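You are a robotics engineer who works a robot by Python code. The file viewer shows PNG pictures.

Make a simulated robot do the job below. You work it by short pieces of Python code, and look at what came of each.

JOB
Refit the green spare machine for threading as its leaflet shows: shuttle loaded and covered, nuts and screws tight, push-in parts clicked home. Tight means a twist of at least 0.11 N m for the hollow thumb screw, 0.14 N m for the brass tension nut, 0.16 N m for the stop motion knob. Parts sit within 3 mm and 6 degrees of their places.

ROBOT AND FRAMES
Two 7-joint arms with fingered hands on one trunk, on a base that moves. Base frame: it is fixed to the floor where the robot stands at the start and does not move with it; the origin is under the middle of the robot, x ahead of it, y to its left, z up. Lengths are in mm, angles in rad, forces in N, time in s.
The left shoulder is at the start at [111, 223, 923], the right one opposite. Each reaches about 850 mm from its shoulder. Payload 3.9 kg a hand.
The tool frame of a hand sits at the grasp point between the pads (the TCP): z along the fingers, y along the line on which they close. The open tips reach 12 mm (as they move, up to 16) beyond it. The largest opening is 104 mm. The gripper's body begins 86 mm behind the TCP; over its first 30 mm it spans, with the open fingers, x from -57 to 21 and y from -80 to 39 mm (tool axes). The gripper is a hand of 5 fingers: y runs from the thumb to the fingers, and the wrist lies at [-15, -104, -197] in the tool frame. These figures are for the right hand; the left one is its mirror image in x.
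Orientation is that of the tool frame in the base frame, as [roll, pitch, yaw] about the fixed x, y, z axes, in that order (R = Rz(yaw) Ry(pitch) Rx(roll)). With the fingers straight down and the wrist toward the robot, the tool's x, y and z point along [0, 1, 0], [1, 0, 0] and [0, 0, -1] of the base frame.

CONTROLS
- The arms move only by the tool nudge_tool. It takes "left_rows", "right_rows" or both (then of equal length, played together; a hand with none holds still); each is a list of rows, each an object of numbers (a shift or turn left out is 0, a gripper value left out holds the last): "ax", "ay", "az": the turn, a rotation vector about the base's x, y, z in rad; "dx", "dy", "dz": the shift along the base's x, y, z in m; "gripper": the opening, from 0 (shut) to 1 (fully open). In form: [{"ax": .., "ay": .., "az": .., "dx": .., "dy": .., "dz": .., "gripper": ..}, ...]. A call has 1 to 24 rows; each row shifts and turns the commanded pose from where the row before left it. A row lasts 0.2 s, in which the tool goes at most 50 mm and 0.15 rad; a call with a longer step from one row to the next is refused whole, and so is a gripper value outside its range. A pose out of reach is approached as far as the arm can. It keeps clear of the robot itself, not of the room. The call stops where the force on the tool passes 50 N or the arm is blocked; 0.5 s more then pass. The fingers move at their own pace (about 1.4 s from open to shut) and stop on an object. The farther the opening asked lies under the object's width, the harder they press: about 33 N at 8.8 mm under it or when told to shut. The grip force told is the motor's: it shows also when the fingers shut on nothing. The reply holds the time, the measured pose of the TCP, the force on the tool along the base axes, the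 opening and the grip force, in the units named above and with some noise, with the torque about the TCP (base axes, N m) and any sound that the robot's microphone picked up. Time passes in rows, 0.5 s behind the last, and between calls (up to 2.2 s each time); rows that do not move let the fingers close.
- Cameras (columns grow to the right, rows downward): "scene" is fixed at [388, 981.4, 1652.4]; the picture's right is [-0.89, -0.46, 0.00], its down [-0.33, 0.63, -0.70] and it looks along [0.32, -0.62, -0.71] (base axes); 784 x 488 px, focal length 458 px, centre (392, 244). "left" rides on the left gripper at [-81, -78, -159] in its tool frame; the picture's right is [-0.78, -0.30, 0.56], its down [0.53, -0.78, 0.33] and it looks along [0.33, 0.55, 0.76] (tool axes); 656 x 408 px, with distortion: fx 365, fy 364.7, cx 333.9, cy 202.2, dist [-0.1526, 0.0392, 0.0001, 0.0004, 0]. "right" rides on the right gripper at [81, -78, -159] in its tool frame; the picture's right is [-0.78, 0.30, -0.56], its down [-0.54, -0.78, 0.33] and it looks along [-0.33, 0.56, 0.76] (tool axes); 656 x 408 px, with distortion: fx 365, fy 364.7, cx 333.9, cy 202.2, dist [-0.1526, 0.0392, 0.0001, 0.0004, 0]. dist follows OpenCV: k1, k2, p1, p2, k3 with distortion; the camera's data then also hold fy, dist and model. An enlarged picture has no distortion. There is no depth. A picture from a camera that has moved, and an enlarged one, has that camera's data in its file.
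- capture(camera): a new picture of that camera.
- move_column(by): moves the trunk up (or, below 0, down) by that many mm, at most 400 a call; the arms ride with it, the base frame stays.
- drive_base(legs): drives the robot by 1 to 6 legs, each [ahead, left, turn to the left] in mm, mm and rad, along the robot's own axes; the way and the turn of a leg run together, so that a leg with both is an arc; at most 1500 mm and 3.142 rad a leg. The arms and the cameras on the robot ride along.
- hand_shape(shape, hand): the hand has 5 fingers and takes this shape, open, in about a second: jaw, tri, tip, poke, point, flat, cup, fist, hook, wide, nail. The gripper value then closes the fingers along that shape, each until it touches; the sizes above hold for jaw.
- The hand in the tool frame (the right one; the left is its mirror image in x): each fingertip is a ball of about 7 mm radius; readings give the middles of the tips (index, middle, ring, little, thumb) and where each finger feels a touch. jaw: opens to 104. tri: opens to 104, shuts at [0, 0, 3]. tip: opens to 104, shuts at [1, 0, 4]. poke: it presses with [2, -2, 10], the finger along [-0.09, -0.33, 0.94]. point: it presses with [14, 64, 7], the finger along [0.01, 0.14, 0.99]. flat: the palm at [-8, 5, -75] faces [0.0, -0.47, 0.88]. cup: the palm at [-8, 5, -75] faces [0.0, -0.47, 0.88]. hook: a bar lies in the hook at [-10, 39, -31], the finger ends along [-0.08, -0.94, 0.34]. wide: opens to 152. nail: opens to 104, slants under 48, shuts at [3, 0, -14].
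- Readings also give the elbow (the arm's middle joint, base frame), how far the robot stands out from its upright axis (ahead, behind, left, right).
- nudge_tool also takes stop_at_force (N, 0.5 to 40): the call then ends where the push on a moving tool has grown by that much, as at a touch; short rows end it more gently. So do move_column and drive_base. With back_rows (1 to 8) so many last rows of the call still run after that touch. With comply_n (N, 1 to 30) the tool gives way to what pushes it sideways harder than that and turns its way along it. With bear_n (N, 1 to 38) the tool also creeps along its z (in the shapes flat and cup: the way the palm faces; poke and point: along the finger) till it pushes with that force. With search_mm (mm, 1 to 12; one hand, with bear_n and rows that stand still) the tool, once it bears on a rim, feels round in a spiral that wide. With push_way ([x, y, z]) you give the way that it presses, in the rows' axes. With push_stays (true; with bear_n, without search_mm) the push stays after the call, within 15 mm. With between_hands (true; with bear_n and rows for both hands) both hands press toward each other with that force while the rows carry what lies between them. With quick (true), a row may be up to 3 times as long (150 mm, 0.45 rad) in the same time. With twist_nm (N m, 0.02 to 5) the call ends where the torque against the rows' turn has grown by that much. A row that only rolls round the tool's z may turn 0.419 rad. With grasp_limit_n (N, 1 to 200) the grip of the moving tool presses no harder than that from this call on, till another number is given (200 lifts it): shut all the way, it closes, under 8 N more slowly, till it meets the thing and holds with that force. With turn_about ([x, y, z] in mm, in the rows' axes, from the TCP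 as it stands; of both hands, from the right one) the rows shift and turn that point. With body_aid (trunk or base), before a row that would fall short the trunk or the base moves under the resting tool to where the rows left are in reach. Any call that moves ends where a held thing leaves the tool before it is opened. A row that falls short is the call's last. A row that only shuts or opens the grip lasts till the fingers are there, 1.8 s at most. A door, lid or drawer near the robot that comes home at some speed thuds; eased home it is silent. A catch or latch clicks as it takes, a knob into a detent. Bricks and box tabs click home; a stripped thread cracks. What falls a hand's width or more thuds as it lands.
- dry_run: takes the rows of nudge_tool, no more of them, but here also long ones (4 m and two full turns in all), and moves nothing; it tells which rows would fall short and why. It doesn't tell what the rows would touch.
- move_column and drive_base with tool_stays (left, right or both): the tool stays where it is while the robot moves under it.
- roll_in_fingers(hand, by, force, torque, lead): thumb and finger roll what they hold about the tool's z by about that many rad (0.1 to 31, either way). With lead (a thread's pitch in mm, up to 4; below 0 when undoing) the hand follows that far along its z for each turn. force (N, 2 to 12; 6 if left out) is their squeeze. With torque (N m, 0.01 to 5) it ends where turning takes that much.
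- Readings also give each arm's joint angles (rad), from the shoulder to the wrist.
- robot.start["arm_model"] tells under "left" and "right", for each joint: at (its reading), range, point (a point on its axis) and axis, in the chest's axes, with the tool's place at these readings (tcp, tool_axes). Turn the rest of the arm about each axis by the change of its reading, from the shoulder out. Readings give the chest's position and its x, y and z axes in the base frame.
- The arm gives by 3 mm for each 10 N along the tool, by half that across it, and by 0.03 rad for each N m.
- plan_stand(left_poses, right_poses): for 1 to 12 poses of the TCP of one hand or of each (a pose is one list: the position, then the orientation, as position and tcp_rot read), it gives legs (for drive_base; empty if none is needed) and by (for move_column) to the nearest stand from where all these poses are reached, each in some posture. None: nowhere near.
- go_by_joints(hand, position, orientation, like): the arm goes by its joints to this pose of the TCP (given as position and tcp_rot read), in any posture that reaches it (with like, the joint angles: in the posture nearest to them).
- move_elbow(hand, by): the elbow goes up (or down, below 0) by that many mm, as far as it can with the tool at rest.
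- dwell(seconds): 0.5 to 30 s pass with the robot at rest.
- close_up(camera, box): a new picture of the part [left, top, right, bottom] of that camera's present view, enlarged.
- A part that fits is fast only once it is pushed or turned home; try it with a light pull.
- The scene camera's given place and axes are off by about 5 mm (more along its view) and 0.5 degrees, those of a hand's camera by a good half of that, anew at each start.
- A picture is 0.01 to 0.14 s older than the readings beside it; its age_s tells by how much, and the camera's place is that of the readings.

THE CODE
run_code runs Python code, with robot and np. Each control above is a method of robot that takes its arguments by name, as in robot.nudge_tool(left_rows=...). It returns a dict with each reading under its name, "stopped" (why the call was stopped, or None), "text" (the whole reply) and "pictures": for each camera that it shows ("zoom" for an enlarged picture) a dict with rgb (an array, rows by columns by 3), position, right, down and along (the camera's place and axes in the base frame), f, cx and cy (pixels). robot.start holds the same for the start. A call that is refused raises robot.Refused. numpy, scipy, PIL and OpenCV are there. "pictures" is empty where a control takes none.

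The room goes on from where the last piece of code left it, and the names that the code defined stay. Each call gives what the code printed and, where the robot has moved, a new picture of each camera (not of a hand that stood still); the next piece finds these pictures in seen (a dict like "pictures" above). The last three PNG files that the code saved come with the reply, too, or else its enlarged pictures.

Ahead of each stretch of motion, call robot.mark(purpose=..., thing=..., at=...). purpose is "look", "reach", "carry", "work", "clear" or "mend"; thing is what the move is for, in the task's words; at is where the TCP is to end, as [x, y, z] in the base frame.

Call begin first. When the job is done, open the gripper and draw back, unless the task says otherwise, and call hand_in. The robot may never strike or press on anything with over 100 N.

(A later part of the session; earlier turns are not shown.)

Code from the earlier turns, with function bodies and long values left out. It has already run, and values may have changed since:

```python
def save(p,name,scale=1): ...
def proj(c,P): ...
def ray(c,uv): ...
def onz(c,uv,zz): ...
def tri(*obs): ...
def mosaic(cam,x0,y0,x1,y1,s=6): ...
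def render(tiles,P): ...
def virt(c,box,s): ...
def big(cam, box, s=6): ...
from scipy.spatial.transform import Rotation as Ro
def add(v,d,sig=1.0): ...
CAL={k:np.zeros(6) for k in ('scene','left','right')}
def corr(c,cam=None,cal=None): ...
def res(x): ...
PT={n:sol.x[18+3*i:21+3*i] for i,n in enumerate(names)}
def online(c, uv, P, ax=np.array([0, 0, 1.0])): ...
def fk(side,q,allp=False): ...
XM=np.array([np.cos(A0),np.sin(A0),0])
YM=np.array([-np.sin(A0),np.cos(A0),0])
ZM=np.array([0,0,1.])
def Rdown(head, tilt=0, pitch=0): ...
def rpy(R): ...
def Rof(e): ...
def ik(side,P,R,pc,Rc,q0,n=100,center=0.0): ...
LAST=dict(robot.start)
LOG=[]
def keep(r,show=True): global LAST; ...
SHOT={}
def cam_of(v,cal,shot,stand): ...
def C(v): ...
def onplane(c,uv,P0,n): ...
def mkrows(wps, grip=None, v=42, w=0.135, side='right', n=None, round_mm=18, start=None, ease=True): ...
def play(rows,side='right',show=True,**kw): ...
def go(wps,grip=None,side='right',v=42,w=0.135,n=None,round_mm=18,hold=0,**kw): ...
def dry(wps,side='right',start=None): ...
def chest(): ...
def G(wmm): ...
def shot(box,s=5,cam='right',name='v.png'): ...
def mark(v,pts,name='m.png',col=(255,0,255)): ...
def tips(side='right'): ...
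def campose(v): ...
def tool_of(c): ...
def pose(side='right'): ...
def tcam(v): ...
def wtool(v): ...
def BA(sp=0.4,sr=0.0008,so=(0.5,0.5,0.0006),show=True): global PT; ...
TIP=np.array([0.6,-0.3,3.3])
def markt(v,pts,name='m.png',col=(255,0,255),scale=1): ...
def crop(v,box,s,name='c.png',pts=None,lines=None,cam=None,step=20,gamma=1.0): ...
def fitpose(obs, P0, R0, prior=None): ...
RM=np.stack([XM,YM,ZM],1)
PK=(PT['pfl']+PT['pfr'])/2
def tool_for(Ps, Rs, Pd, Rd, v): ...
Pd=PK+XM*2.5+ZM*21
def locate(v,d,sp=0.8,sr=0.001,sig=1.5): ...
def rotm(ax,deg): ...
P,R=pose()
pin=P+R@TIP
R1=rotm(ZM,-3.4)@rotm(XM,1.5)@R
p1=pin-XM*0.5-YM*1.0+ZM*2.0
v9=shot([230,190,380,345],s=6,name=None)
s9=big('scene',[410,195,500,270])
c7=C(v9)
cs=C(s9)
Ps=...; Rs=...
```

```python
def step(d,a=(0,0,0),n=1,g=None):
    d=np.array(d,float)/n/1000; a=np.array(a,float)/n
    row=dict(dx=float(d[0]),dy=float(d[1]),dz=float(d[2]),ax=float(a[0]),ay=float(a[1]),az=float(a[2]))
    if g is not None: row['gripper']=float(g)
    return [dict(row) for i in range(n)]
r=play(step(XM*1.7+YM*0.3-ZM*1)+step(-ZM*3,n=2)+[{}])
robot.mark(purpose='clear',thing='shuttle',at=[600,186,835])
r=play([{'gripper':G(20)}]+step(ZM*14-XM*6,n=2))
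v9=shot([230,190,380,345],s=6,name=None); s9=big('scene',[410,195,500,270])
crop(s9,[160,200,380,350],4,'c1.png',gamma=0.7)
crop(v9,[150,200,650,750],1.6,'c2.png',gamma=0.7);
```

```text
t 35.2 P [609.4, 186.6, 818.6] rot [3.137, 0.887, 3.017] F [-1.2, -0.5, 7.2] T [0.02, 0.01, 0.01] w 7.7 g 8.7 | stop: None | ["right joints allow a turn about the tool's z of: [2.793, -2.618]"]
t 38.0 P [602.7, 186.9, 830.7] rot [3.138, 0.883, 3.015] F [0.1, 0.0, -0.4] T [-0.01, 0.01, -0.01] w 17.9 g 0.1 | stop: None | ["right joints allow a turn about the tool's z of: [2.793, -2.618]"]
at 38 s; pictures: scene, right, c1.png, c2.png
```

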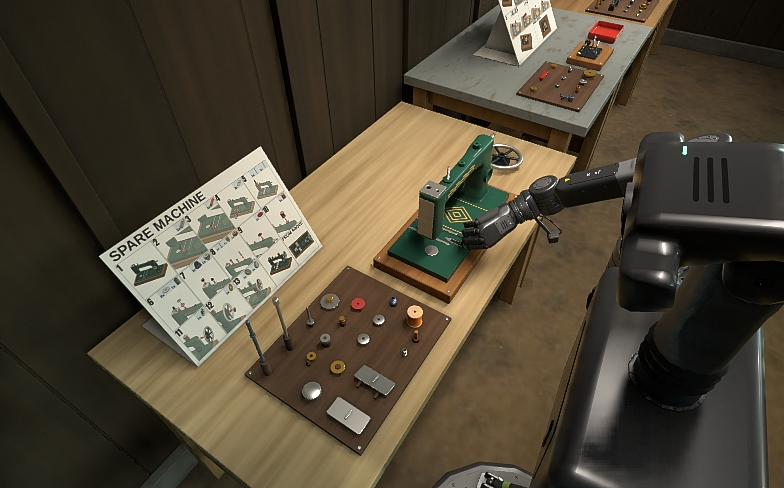

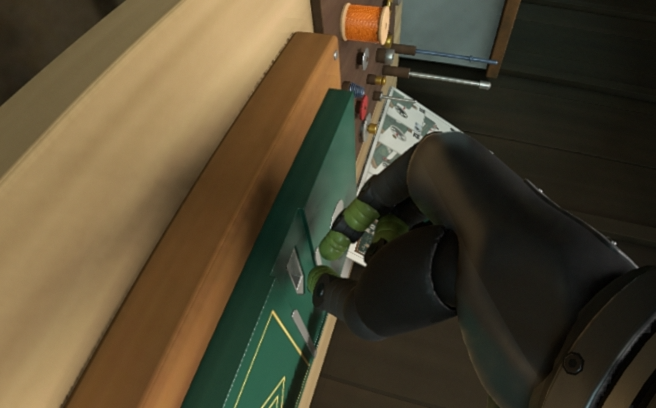

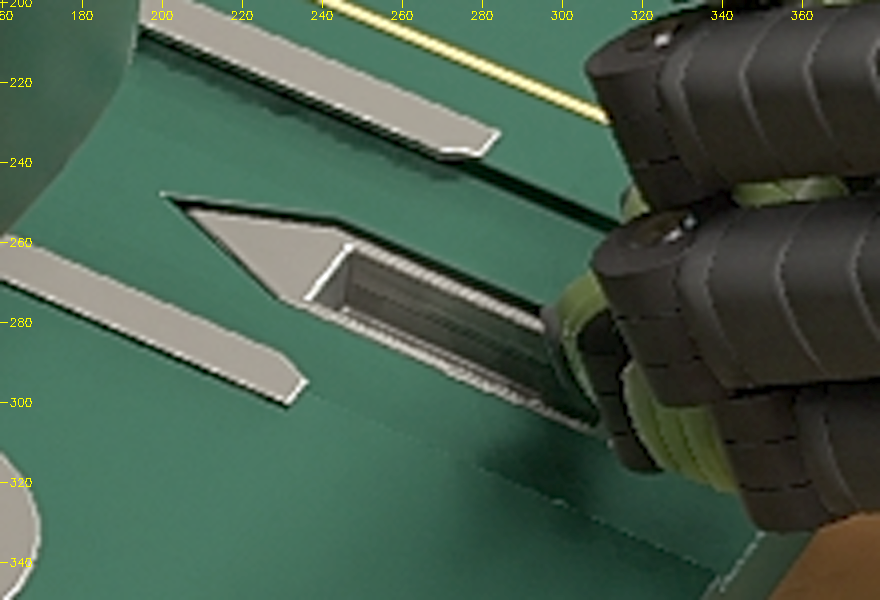

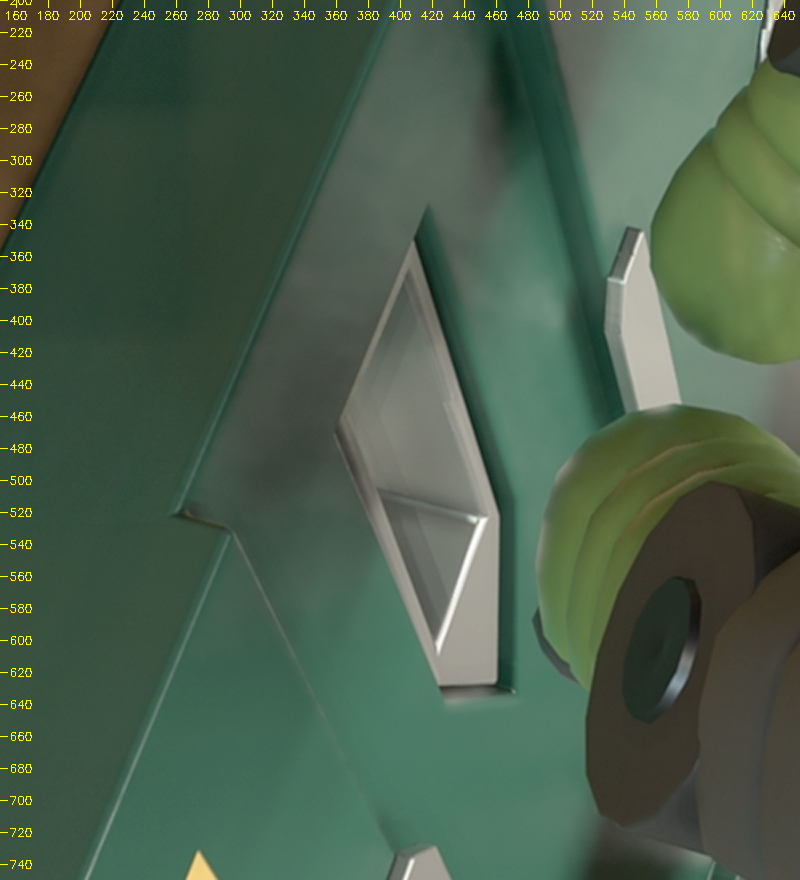

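```python
def sim(wp,**k):
    pc,Rc=chest(); q=LAST['right_joint angles']; P,R=pose()
    for row in mkrows(wp,**k):
        P=P+1000*np.array([row['dx'],row['dy'],row['dz']]); R=Ro.from_rotvec([row['ax'],row['ay'],row['az']]).as_matrix()@R
        q,e1,e2,el=ik('right',P,R,pc,Rc,q); print(P.round(),q.round(2),round(e1,1),el.round())
Rb=Rdown(25,0); Pb=PT['bob']+[0,0,-8]-Rb@TIP; print(PT['bob'],Pb)
wp=[([575,220,860],Rdown(75,42)),([585,380,870],Rdown(40,12)),(Pb+[0,0,32],Rb)]
sim(wp); dry(wp)
```

```text
[599.02303596 468.94542272 801.98602096] [599.54849926 468.52842353 797.28602096]
[596. 194. 838.] [ 1.49  1.84 -2.05  1.86 -0.26  0.48  0.28] 0.0 [ 192.  117. 1150.]
[583. 212. 852.] [ 1.32  1.89 -1.86  2.   -0.41  0.38  0.55] 0.0 [ 183.  120. 1169.]
[576. 236. 861.] [ 1.07  1.89 -1.64  2.13 -0.55  0.24  0.85] 0.0 [ 191.  121. 1193.]
[578. 262. 863.] [ 0.68  1.88 -1.29  2.21 -0.67  0.08  1.17] 0.0 [ 221.  120. 1220.]
[579. 288. 864.] [ 0.17  1.94 -0.85  2.29 -0.61 -0.09  1.34] 0.0 [ 266.  126. 1254.]
[581. 313. 866.] [-0.14  2.02 -0.56  2.34 -0.42 -0.22  1.39] 0.0 [ 307.  138. 1278.]
[582. 339. 867.] [-0.33  2.11 -0.36  2.39 -0.24 -0.32  1.44] 0.0 [ 343.  152. 1293.]
[584. 365. 869.] [-0.47  2.2  -0.19  2.41 -0.07 -0.39  1.52] 0.0 [ 375.  169. 1304.]
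[587. 394. 863.] [-0.61  2.25 -0.02  2.42  0.06 -0.47  1.6 ] 0.0 [ 407.  183. 1300.]
[593. 428. 848.] [-0.8   2.28  0.17  2.4   0.15 -0.57  1.7 ] 0.0 [ 440.  191. 1278.]
[597. 455. 836.] [-0.94  2.32  0.32  2.38  0.2  -0.65  1.78] 0.0 [ 466.  201. 1259.]
[600. 469. 829.] [-1.    2.35  0.38  2.36  0.22 -0.68  1.83] 0.0 [ 478.  208. 1249.]
every row is in reach
right fingertips at the last pose, as now bent (base frame): [[610.0, 475.0, 826.0], [599.0, 460.0, 879.0], [604.0, 443.0, 886.0], [607.0, 433.0, 893.0], [590.0, 465.0, 827.0]]
at 38 s; pictures: scene
```

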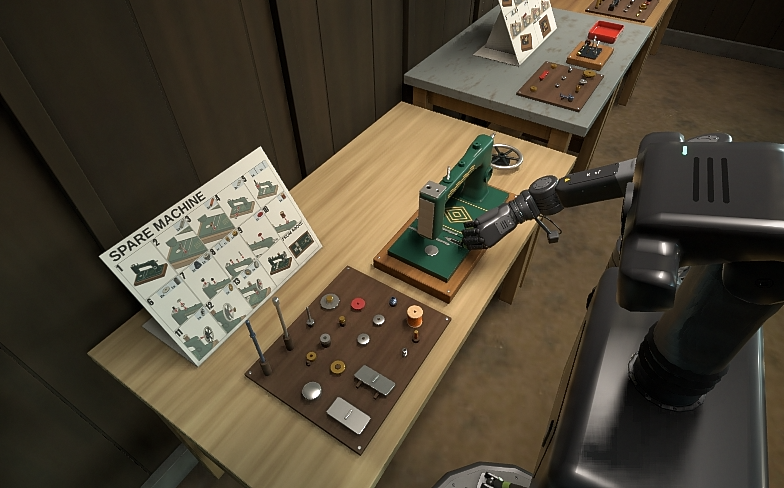

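```python
robot.mark(purpose='reach',thing='bobbin',at=[float(x) for x in Pb.round()])
wp=[([590,215,858],Rdown(78,48)),([590,320,865],Rdown(55,42)),([600,430,862],Rdown(33,22)),(Pb+[0,0,30],Rb)]
r=go(wp,grip=G(24))
va=shot([245,200,400,345],s=6,name=None); mark(va,{k:PT[k] for k in ['bob','spr','spool','d1','d2','tfr']})
```

```text
t 40.0 P [595.3, 364.1, 862.1] rot [3.116, 0.59, 2.36] F [0.3, -0.1, -0.2] T [-0.02, 0.01, 0.01] w 22.3 g 0.0 | stop: None | ['right hand out of reach, approached as far as the arm can: row 7 (row 7: joint 4 at its end (1 is at the shoulder); short by 10.0 mm and 0.035 rad)', "right joints allow a turn about the tool's z of: [0.0, -4.189]"]
  err [  -5.1 -104.1   35.1] [-0.47  -0.359  0.353] q [0.859, 1.518, -1.372, 2.51, 0.195, -0.862, 0.51] elb [296.1, 113.0, 1129.6]
at 40 s; pictures: scene, right, m.png
```

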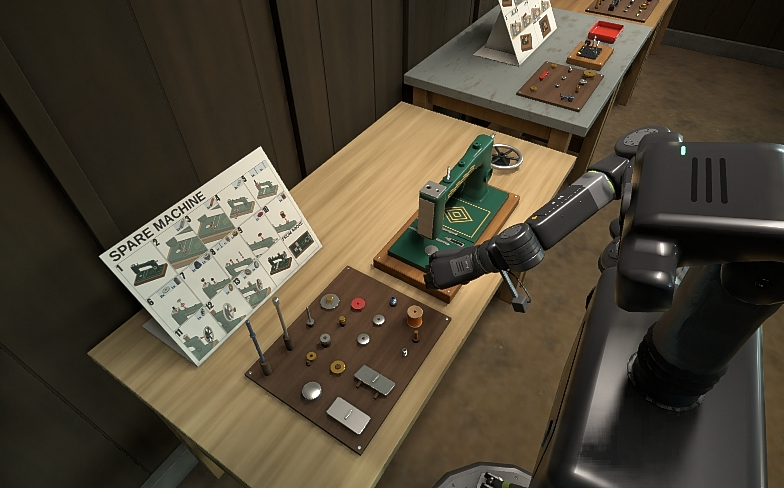

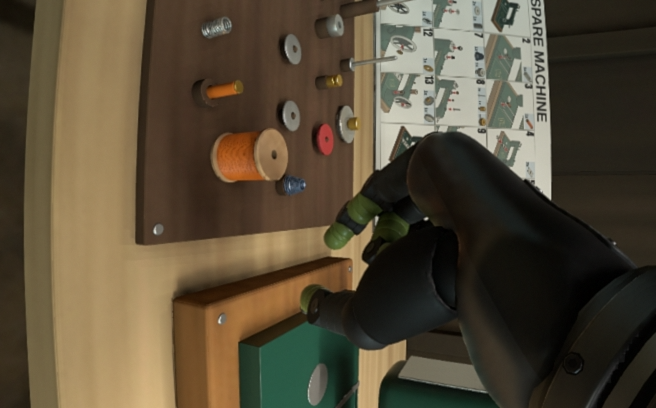

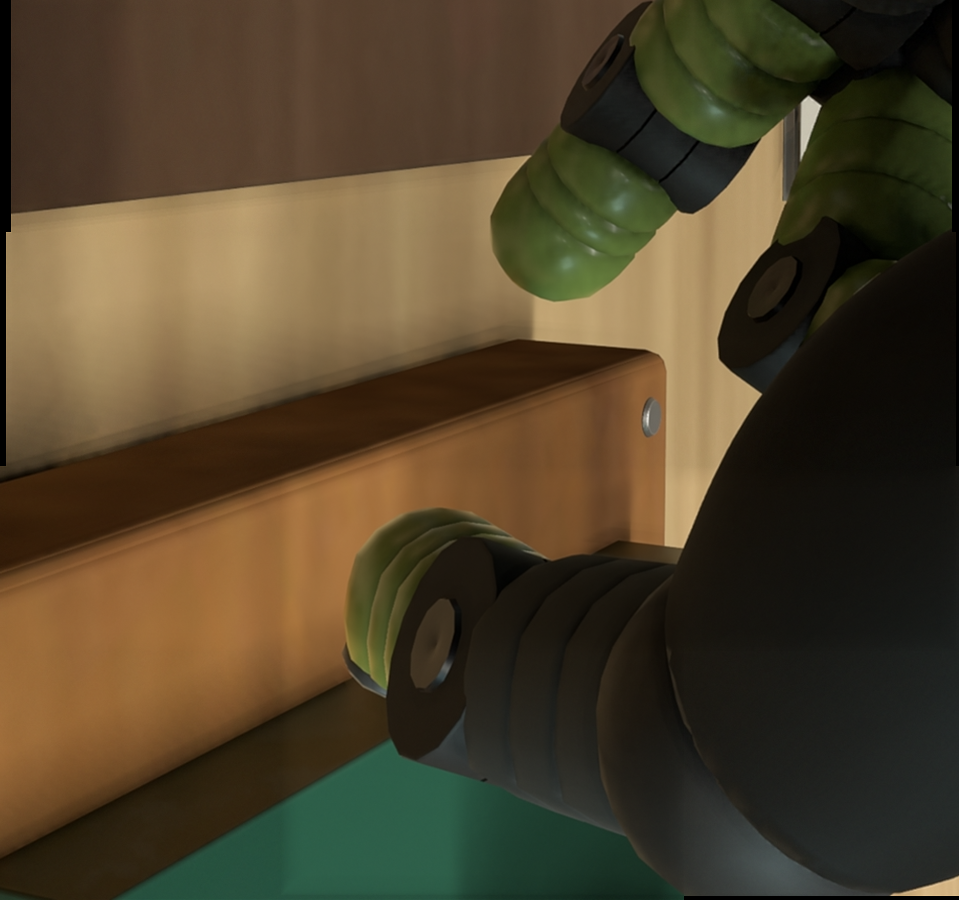

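```python
vb=shot([140,0,380,245],s=5,name=None); mark(vb,{k:PT[k] for k in ['bob','spr','spool','d1','d2','tfr','bee','felt','cover','guide','pin','scr']})
def reach_ok(rows,side='right'):
    if len(rows)>24:
        k=int(np.ceil(len(rows)/24)); new=[]
        for i in range(0,len(rows),k):
            g=rows[i:i+k]; Rr=Ro.identity()
            for x in g: Rr=Ro.from_rotvec([x.get('ax',0),x.get('ay',0),x.get('az',0)])*Rr
            a=Rr.as_rotvec(); new.append(dict(dx=sum(x.get('dx',0) for x in g),dy=sum(x.get('dy',0) for x in g),dz=sum(x.get('dz',0) for x in g),ax=float(a[0]),ay=float(a[1]),az=float(a[2])))
        rows=new
    t=robot.dry_run(**{side+'_rows':rows})['text']; ok=t.startswith('every row is in reach')
    if not ok: print('DRY:',t)
    return ok
def go(wps,grip=None,side='right',v=42,w=0.135,n=None,round_mm=18,hold=0,check=True,**kw):
    rows=mkrows(wps,grip,v,w,side,n,round_mm)+[{}]*hold
    if check and not reach_ok(rows,side): raise RuntimeError('not in reach; nothing moved')
    r=play(rows,side,**kw)
    P,R=pose(side); Rt=[x[1] for x in wps if x[1] is not None]
    print('  err',(P-np.array(wps[-1][0])).round(1),Ro.from_matrix(R@Rt[-1].T).as_rotvec().round(3) if Rt else '','q',LAST[side+'_joint angles'],'elb',LAST[side+'_elbow'])
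    return r
wp=[([615,420,858],Rdown(33,15)),(Pb+[0,0,30],Rb)]
print(reach_ok(mkrows(wp))); sim(wp)
```

```text
bob [577.8 511.6]; spr [502.5 166.6]; spool [767.2 865. ]; d1 [860.3 669.4]; d2 [864.3 317.5]; tfr [ 155.  1243.6]; bee [ 911.6 1019.2]; felt [1031.3  791.4]; cover [1186.9  711.2]; guide [1092.8  485.8]; scr [1093.9  186.7]; True
[597. 372. 862.] [ 0.88  1.48 -1.35  2.49  0.27 -0.91  0.51] 4.0 [ 303.  112. 1119.]
[602. 386. 861.] [ 0.91  1.41 -1.33  2.48  0.39 -0.97  0.53] 0.0 [ 321.  117. 1107.]
[609. 404. 859.] [ 0.95  1.33 -1.3   2.44  0.52 -1.04  0.58] 0.0 [ 343.  123. 1094.]
[613. 423. 855.] [ 0.97  1.26 -1.28  2.4   0.6  -1.08  0.65] 0.0 [ 361.  131. 1082.]
[608. 443. 843.] [ 0.94  1.22 -1.28  2.38  0.62 -1.07  0.75] 0.0 [ 369.  136. 1072.]
[602. 460. 833.] [ 0.91  1.19 -1.28  2.37  0.62 -1.05  0.84] 0.0 [ 373.  140. 1062.]
[600. 469. 827.] [ 0.89  1.17 -1.28  2.36  0.62 -1.03  0.88] 0.0 [ 375.  142. 1058.]
at 40 s; pictures: scene, m.png
```

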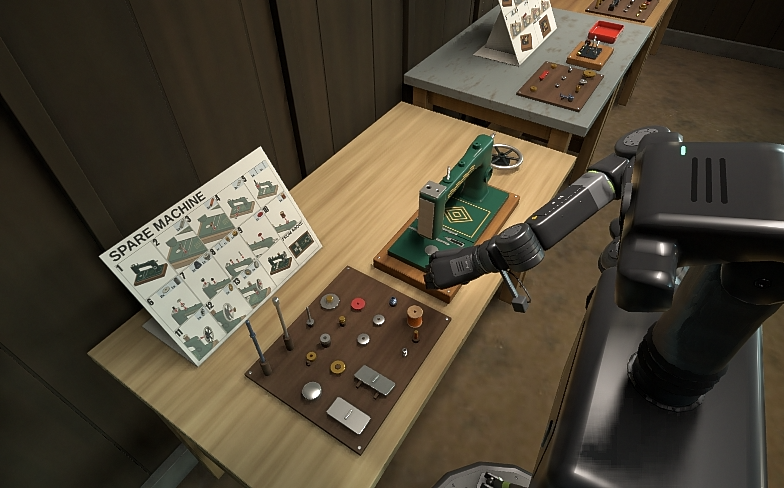

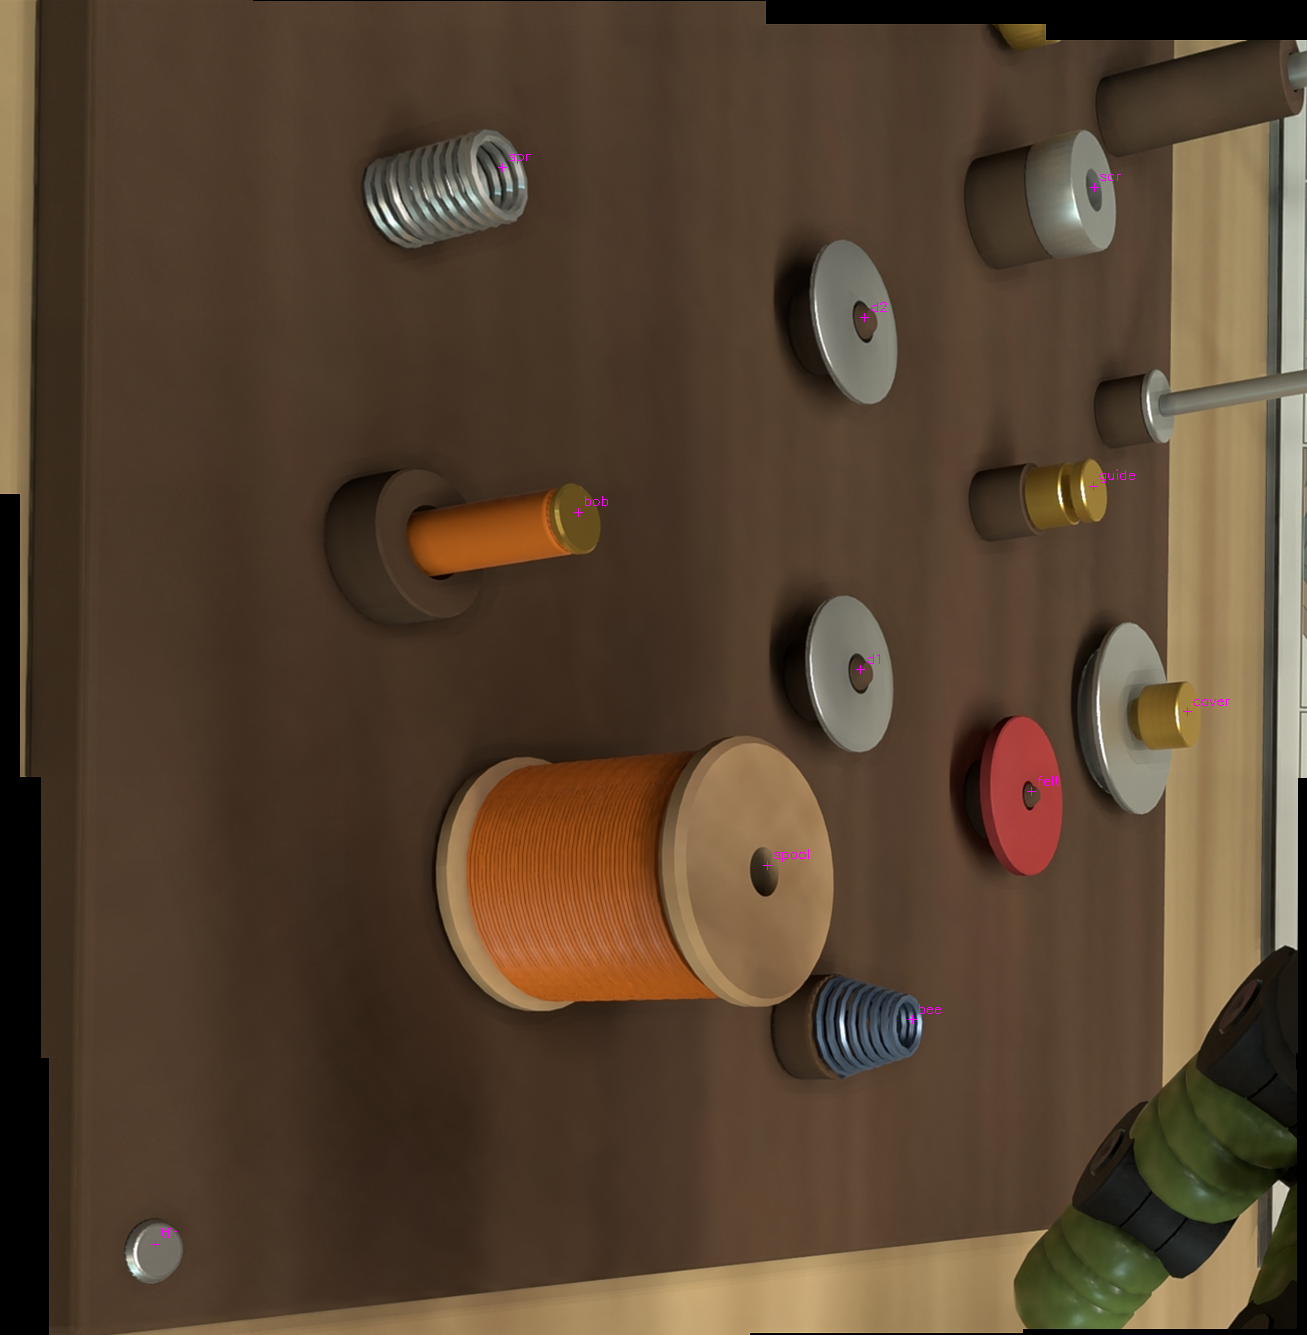

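```python
add(vb,dict(bob=(579,518),spr=(499,176),spool=(764,871),d1=(863,674),d2=(868,322),tfr=(158,1250),bee=(907,1025),felt=(1034,796),cover=(1188,715),guide=(1093,490),scr=(1094,190)),sig=1.5)
BA(show=False); print({k:v.round(4) for k,v in CAL.items()},SHOT[vb['shot']].round(4))
def rad(c,uv,P,ax=np.array([0,0,1.])):
    # silhouette pixel -> (radius, height along the axis from P)
    d=ray(c,uv); A=np.stack([ax,-d],1); t=np.linalg.lstsq(A,c['position']-P,rcond=None)[0]
    return round(float(np.linalg.norm(P+t[0]*ax-(c['position']+t[1]*d))),2),round(float(t[0]),1)
cb=C(vb)
for n,uvs in dict(bob=[(570,484),(583,553),(490,498),(495,567),(415,469),(440,617)],spr=[(487,130),(508,222),(385,157),(412,247)],spool=[(742,736),(760,1006),(620,758),(630,1000),(525,757),(540,1010)],d1=[(843,596),(858,751)],d2=[(843,240),(869,403)],felt=[(1020,716),(1029,875)],bee=[(905,994),(908,1056),(832,975),(838,1077)],guide=[(1088,459),(1094,521),(1045,466),(1052,528)],scr=[(1083,130),(1101,251),(1040,144),(1062,258)],cover=[(1184,682),(1186,747),(1127,622),(1141,813),(1140,698)]).items():
    print(n,PT[n].round(1),[rad(cb,uv,PT[n]) for uv in uvs])
Pb=PT['bob']+[0,0,-9]-Rb@TIP
r=go([([615,420,858],Rdown(33,15)),(Pb+[0,0,24],Rb)],grip=G(24))
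va=shot([245,200,400,345],s=6,name=None); mark(va,{k:PT[k] for k in ['bob','spr','spool','d1','d2','tfr']})
```

```text
rms 0.56 worst [('left0', 'hfr', [-2.6, -0.2]), ('scene0', 'hbl', [0.1, -2.6]), ('left0', 'hfl', [-1.2, -2.1]), ('scene0', 'spr', [-0.2, 2.0])]
{'scene': array([ 5.9072,  0.9215,  5.4715, -0.0093, -0.0094,  0.0027]), 'left': array([-2.1959, -1.9313, -7.201 , -0.0036, -0.0065,  0.0004]), 'right': array([-1.7056,  1.0931, -2.4039, -0.0011,  0.0028, -0.0012])} [ 0.0161 -0.3987 -0.0866  0.0004 -0.0003  0.    ]
bob [599.  468.9 802. ] [(3.88, -0.0), (3.94, -0.5), (3.93, -12.3), (3.93, -14.2), (8.7, -22.3), (8.77, -24.7)]
spr [604.6 513.  787.7] [(4.98, 0.6), (5.04, -1.1), (5.3, -15.9), (4.98, -17.1)]
spool [622.  427.7 810.3] [(17.32, -0.8), (17.39, -1.4), (16.05, -20.7), (16.2, -22.7), (17.4, -36.6), (17.28, -38.4)]
d1 [694.  464.9 781.9] [(12.99, -1.4), (12.75, -2.6)]
d2 [699.7 524.6 781.9] [(13.0, -0.8), (12.67, -2.7)]
felt [758.  448.8 781.6] [(15.93, -1.0), (15.84, -1.8)]
bee [688.6 405.4 791.8] [(5.09, -0.7), (5.31, -0.4), (8.63, -15.0), (8.82, -14.2)]
guide [763.6 508.7 794.5] [(5.93, -0.2), (5.84, -0.7), (5.93, -9.7), (6.0, -10.1)]
scr [769.2 568.4 794.1] [(10.91, 0.0), (10.98, -0.8), (10.35, -9.6), (10.71, -9.5)]
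cover [822.2 471.2 790.2] [(7.44, -0.2), (7.23, -0.9), (22.2, -12.7), (21.58, -13.1), (4.84, -11.5)]
t 42.3 P [601.7, 467.6, 819.8] rot [3.138, 0.004, 2.008] F [-0.2, 0.4, -0.4] T [-0.03, -0.01, -0.01] w 22.3 g 0.1 | stop: None | ["right joints allow a turn about the tool's z of: [1.047, -4.014]"]
  err [ 0.1 -0.7  2.2] [-0.003 -0.003  0.001] q [0.906, 1.183, -1.321, 2.351, 0.588, -1.002, 0.894] elb [377.3, 145.4, 1064.1]
bob [397.5 436.8]; spr [106.8  77.9]; spool [822.5 612.3]; d1 [801.1  52.7];
at 42 s; pictures: scene, right, m.png
```

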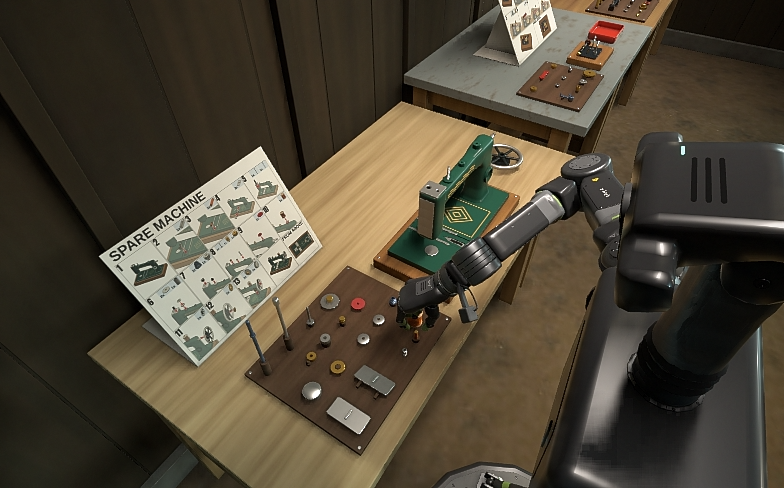

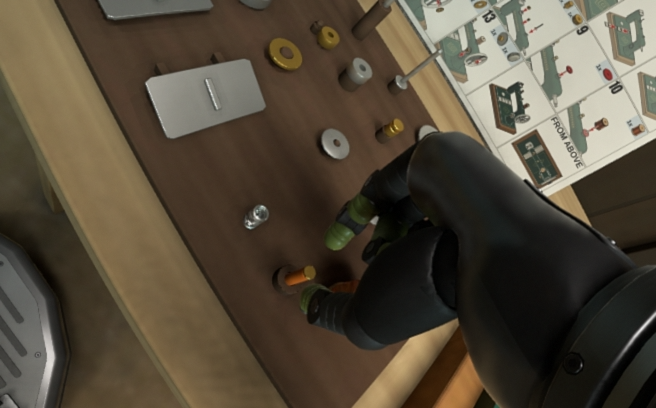

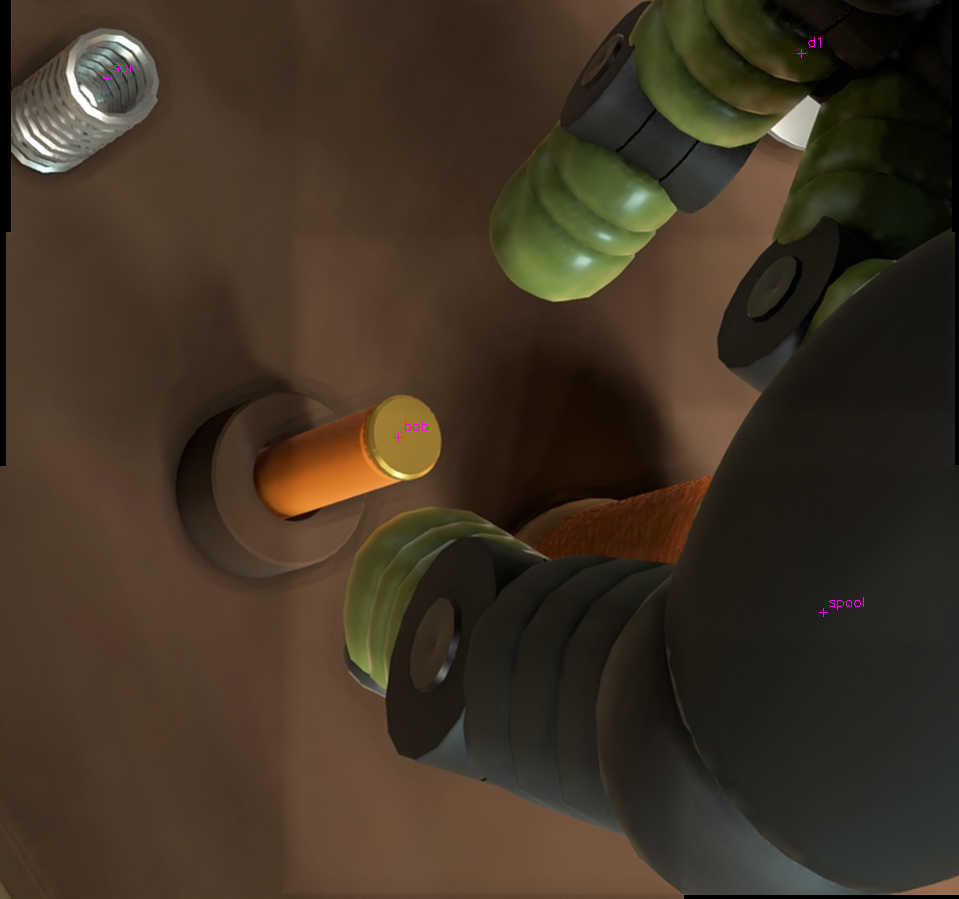

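```python
def delta(v,target,tip=None):
    Pw,Rw=wtool(v); return np.array(target,float)-(Pw+Rw@(TIP if tip is None else tip))
def touch(): print('   tips',[LAST['right_fingertips'][i] for i in (0,4)],'touch',LOG[-1].get('right_touch'))
def rel(wps,**k):
    P,R=pose(); return go([(P+np.array(d,float),Rr) for d,Rr in wps],**k)
locate(va,dict(bob=(405,435),spr=(113,75)))
d=delta(va,PT['bob']+[0,0,-9]); print(d)
r=rel([(d,None)],v=12,check=False)
r=play([{'gripper':0.0}],grasp_limit_n=7); touch()
robot.mark(purpose='carry',thing='bobbin',at=[618,185,820])
r=rel([((0,0,55),None)],v=20,check=False); touch()
vh=shot([255,215,375,315],s=6,name=None); sh=big('scene',[375,290,455,345])
markt(vh,{'top':TIP+[0,0,-9],'bot':TIP+[0,0,22.5]}); P,R=pose(); mark(sh,{'top':P+R@(TIP+[0,0,-9]),'bot':P+R@(TIP+[0,0,22.5])},'s.png')
```

```text
shot [-0.6476  0.2267  0.2187 -0.0001 -0.0002  0.    ] res px [-0.4 -0.4  0.2  0.5]
[  0.13314622   0.74799032 -25.5376741 ]
t 43.5 P [600.9, 468.8, 794.7] rot [3.14, 0.004, 2.008] F [-0.3, -0.8, -0.4] T [0.0, -0.04, 0.03] w 22.3 g 0.0 | stop: None | ["right joints allow a turn about the tool's z of: [1.92, -4.014]"]
  err [-0.6 -0.3 -0.6]  q [0.848, 1.161, -1.34, 2.306, 0.51, -0.958, 0.909] elb [372.1, 144.5, 1050.0]
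t 45.0 P [600.5, 469.3, 794.7] rot [3.14, 0.004, 2.008] F [0.1, 0.1, -0.7] T [0.0, 0.0, -0.01] w 2.7 g 6.9 | stop: None | ["right joints allow a turn about the tool's z of: [1.92, -4.014]"]
   tips [[1.3, 8.8, 4.0], [0.0, -10.6, 3.1]] touch [[0.5, 4.1, 3.5], None, None, None, [0.8, -3.6, 2.8]]
t 46.4 P [601.3, 468.7, 851.5] rot [3.138, 0.004, 2.008] F [-0.7, 0.1, 0.1] T [-0.01, 0.01, 0.01] w 2.2 g 7.0 | stop: None | ["right joints allow a turn about the tool's z of: [1.92, -4.014]"]
  err [ 1.5  0.6 -0.9]  q [0.955, 1.197, -1.267, 2.398, 0.686, -1.065, 0.869] elb [375.0, 141.3, 1070.6]
   tips [[1.1, 8.2, 3.7], [0.0, -10.6, 3.1]] touch [[0.8, 4.3, 3.5], None, None, None, [1.1, -4.2, 2.8]]
top [492.1 297.9]; bot [309.9 362.8]; top [248.8 164.9]; bot [245.9 215.8];
at 46 s; pictures: scene, right, m.png, s.png
```

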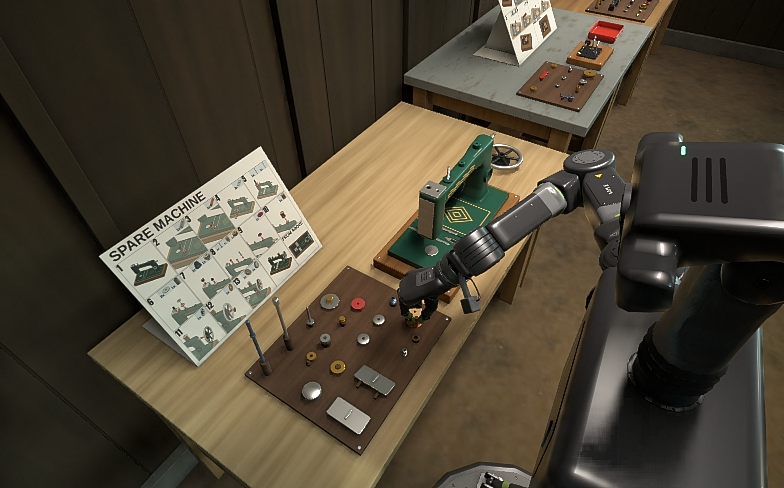

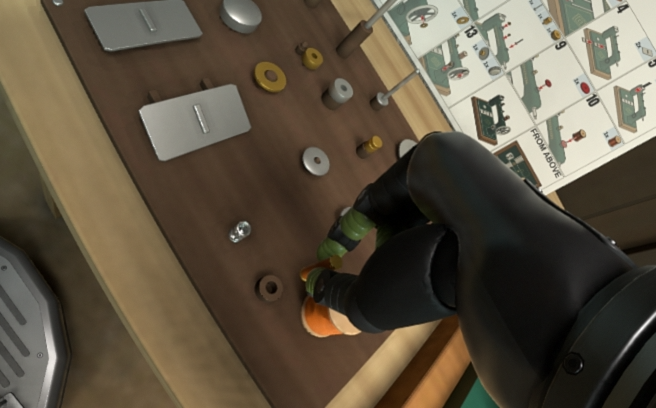

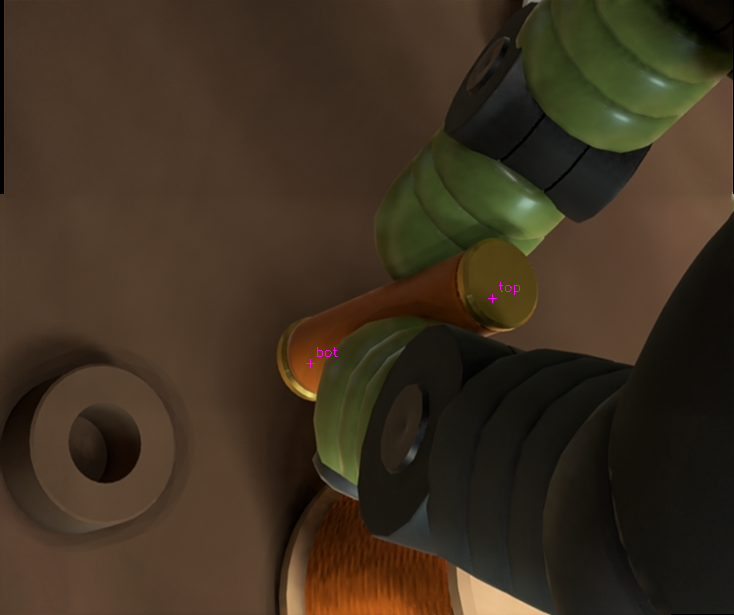

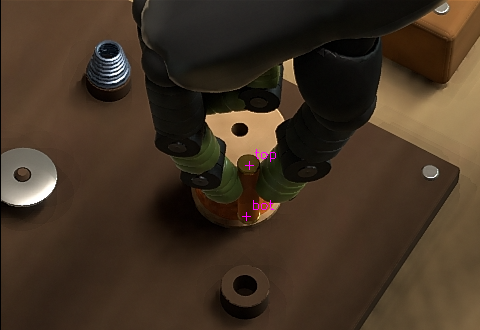

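```python
s9=big('scene',[410,195,500,270]); cs=C(s9)
crop(s9,[180,225,340,325],5,'c3.png',gamma=0.7)
for uv in [(247,260.5),(236,274.5)]: print(RM.T@(onz(cs,uv,PK[2]-0.8)-PK))
Rbp=Rdown(84.5,55); Pbp=PK+XM*16+ZM*25-Rbp@TIP
r=go([([628,400,868],Rdown(36,15)),([610,300,865],Rdown(58,38)),([608,215,850],Rdown(80,52)),(Pbp,Rbp)],v=38); touch()
v9=shot([230,190,380,345],s=6,name=None); s9=big('scene',[410,195,500,270]); P,R=pose()
pp={'top':P+R@(TIP+[0,0,-9]),'bot':P+R@(TIP+[0,0,22.5])}
crop(s9,[160,200,380,350],4,'c1.png',gamma=0.7,pts=pp)
crop(v9,[250,200,800,800],1.6,'c2.png',gamma=0.7,pts={**pp,**{k:PT[k] for k in ['pfl','pfr','ptip','clt','crt','crb','gfl']}});
```

```text
[38.86844463 -4.98950018 -0.8       ]
[38.8598124   4.94449781 -0.8       ]
t 50.0 P [613.7, 184.8, 835.8] rot [3.137, 0.958, 3.033] F [0.3, 0.0, -0.1] T [0.01, -0.01, 0.01] w 2.3 g 7.0 | stop: None | ["right joints allow a turn about the tool's z of: [2.793, -2.618]"]
  err [-1.3 -0.7  0.6] [ 0.003  0.003 -0.009] q [1.248, 1.761, -1.911, 1.763, 0.159, 0.567, -0.192] elb [223.0, 113.9, 1158.3]
   tips [[1.1, 8.2, 3.7], [0.0, -10.6, 3.1]] touch [[0.6, 4.2, 3.8], None, None, None, [1.2, -4.0, 3.9]]
at 50 s; pictures: scene, right, c3.png, c1.png, c2.png
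```

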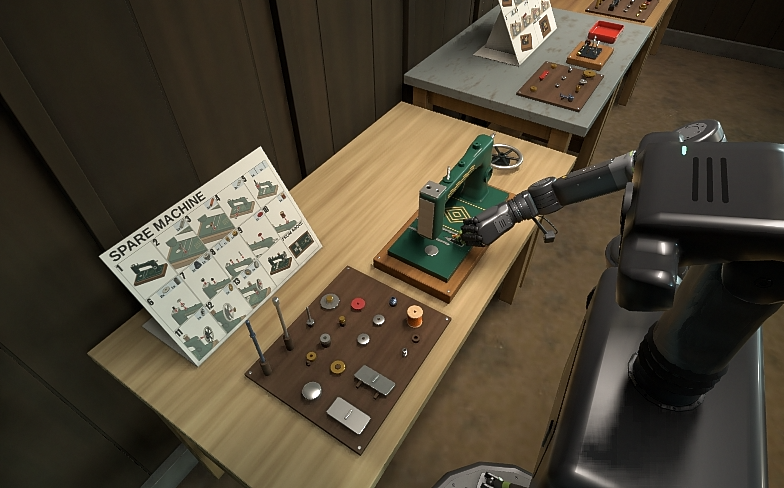

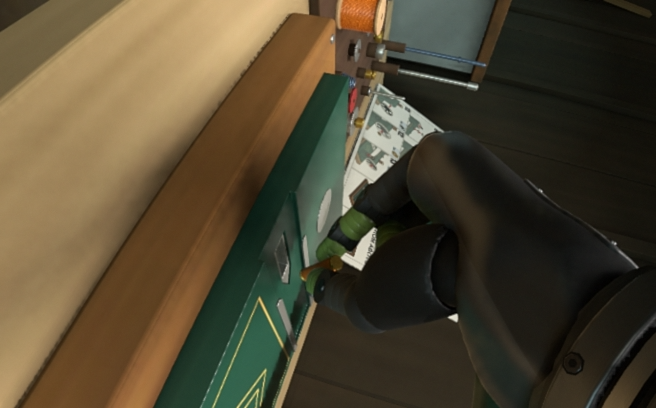

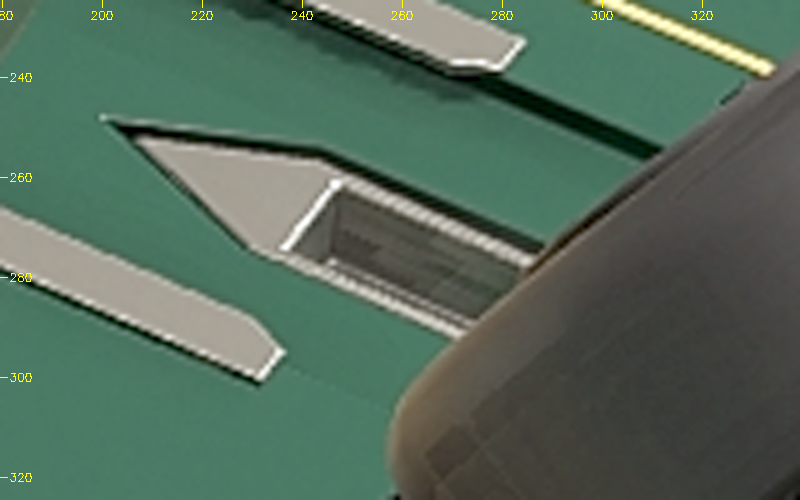

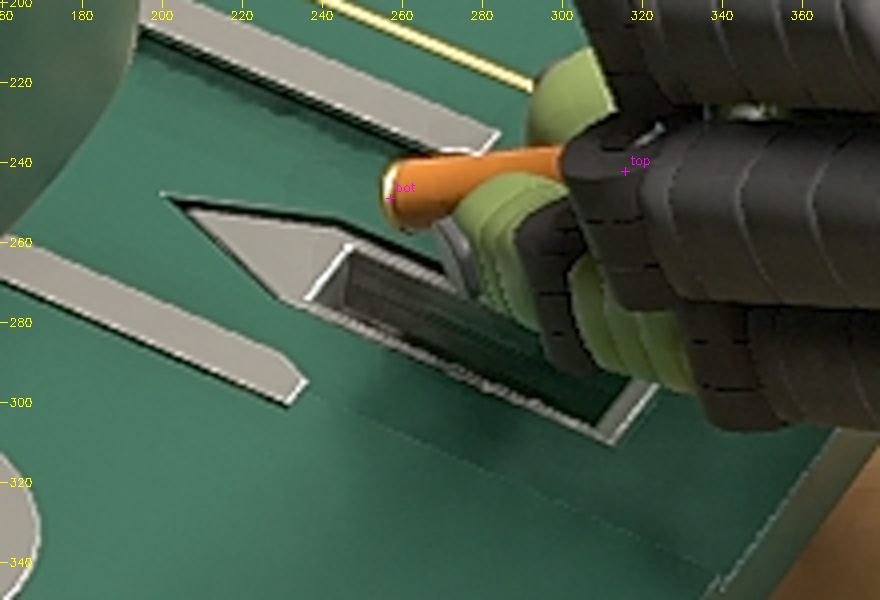

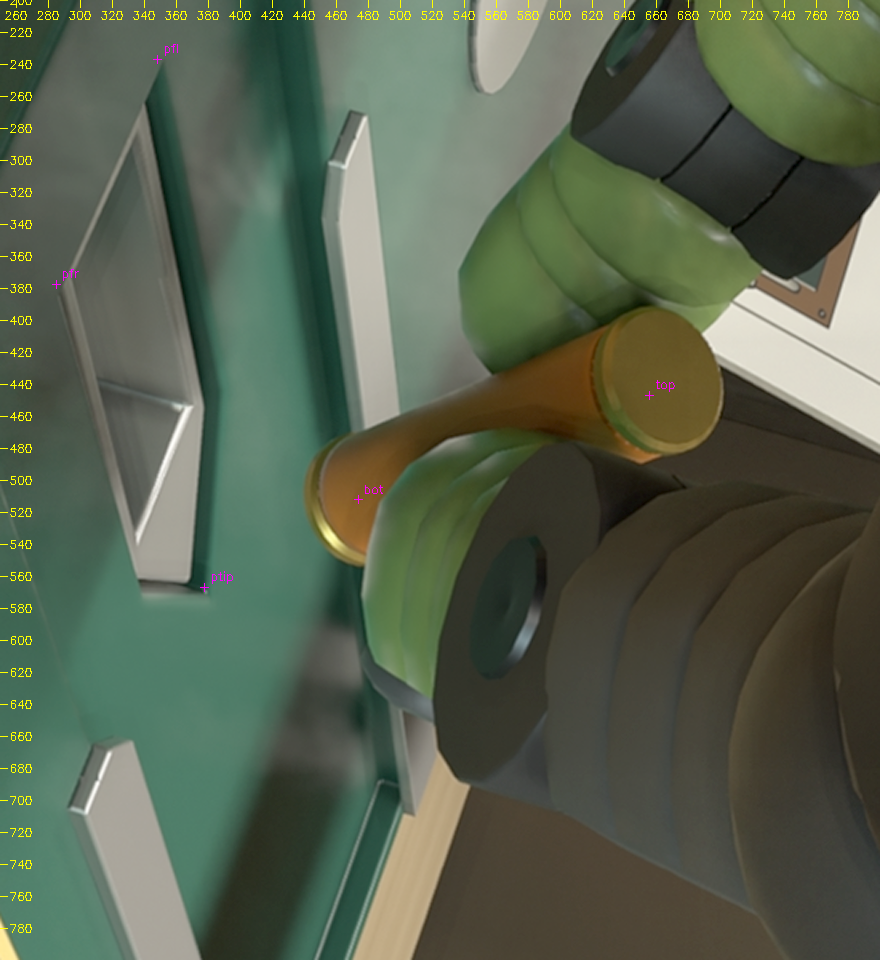

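```python
locate(v9,dict(pfr=(286,380),ptip=(380,571),pfl=(351,240)))
c7=C(v9); cs=C(s9)
Bb,e=tri((c7,(476,513)),(cs,(258.5,248))); print('low end',(RM.T@(Bb-PK)).round(1),e)
Pw,Rw=wtool(v9); pin=Pw+Rw@TIP; print('pinch',(RM.T@(pin-PK)).round(1))
Bt=onplane(c7,(664,436),pin-Rw[:,2]*9.3,Rw[:,2]); print('top end',(RM.T@(Bt-PK)).round(1),np.linalg.norm(Bt-Bb))
```

```text
shot [-0.209  -0.2057  0.323   0.0004 -0.0002  0.    ] res px [ 0.9  1.1 -0.6 -1.2 -0.5 -0.2]
low end [32.6 -1.2 12.9] [0.3 0.3]
pinch [15.  -0.7 25.3]
top end [ 7.6  0.7 30.8] 30.807707766925617
at 50 s; pictures: none, as the robot has not moved
```

```python
r=play(step(XM*2.5+YM*0.7-ZM*6,a=ZM*np.radians(2),n=2)+[{}]+step(-ZM*11,n=4),stop_at_force=2.5); touch()
v9=shot([230,190,380,345],s=6,name=None); s9=big('scene',[410,195,500,270])
crop(s9,[160,200,380,350],4,'c1.png',gamma=0.7)
crop(v9,[300,200,800,750],1.6,'c2.png',gamma=0.7);
```

```text
t 51.8 P [617.0, 185.8, 819.6] rot [3.135, 0.962, 3.07] F [-0.7, -1.2, 0.9] T [0.03, -0.02, 0.01] w 2.3 g 6.5 | stop: None | ["right joints allow a turn about the tool's z of: [2.967, -2.443]"]
   tips [[1.1, 8.2, 3.7], [0.0, -10.6, 3.1]] touch [[1.2, 4.8, 6.3], None, None, None, [-0.1, -3.9, 3.8]]
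at 52 s; pictures: scene, right, c1.png, c2.png
```

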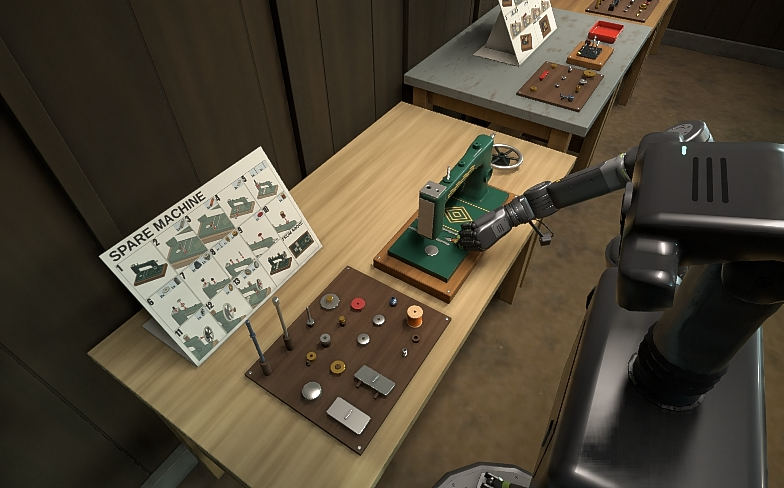

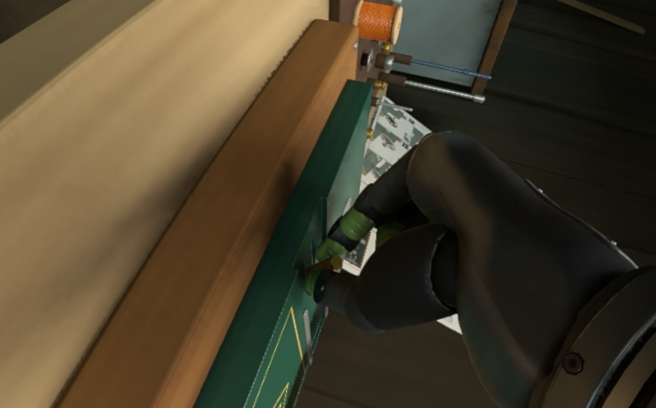

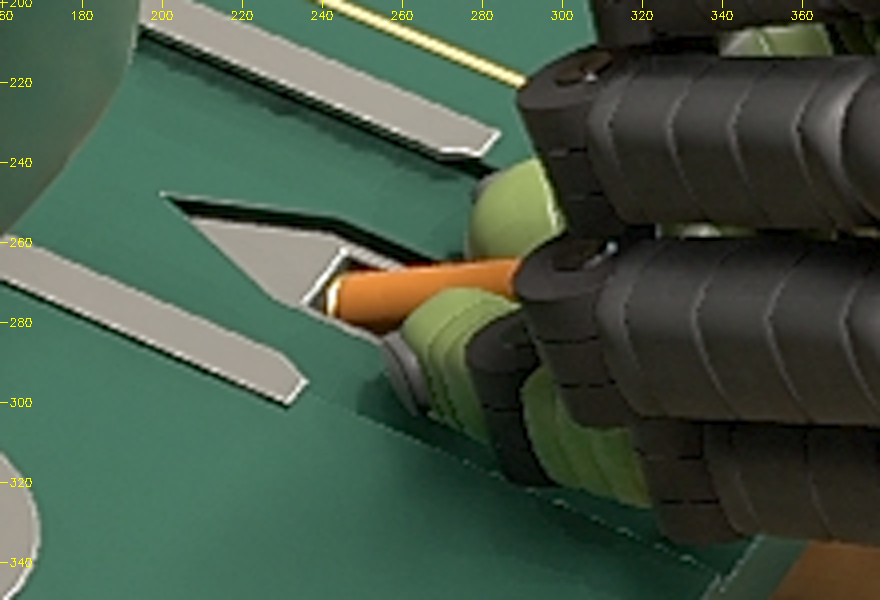

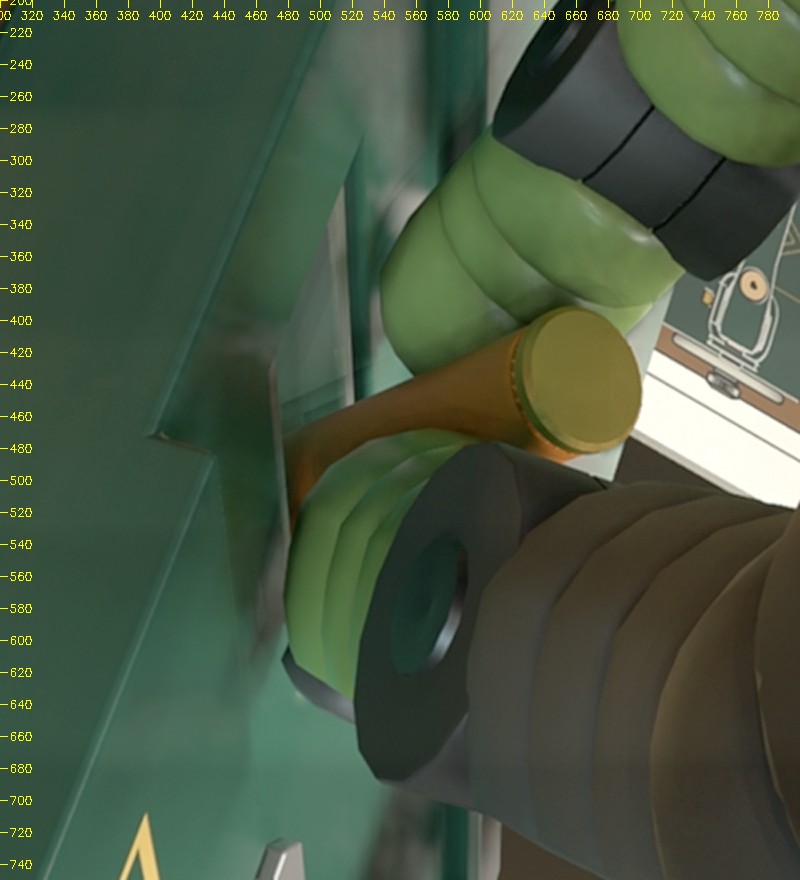

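```python
robot.mark(purpose='clear',thing='bobbin',at=[605,186,840])
r=play(step(-YM*0.6,g=G(15))+[{},{},{}]+step(ZM*18-XM*10,n=2))
v9=shot([230,190,380,345],s=6,name=None); s9=big('scene',[410,195,500,270])
crop(s9,[160,200,380,350],4,'c1.png',gamma=0.7)
crop(v9,[150,200,650,750],1.6,'c2.png',gamma=0.7);
```

```text
t 54.3 P [608.8, 188.2, 836.8] rot [3.135, 0.962, 3.07] F [-0.3, 0.0, 0.0] T [0.04, -0.01, 0.01] w 14.1 g 0.1 | stop: None | ["right joints allow a turn about the tool's z of: [2.967, -2.618]"]
at 54 s; pictures: scene, right, c1.png, c2.png
```

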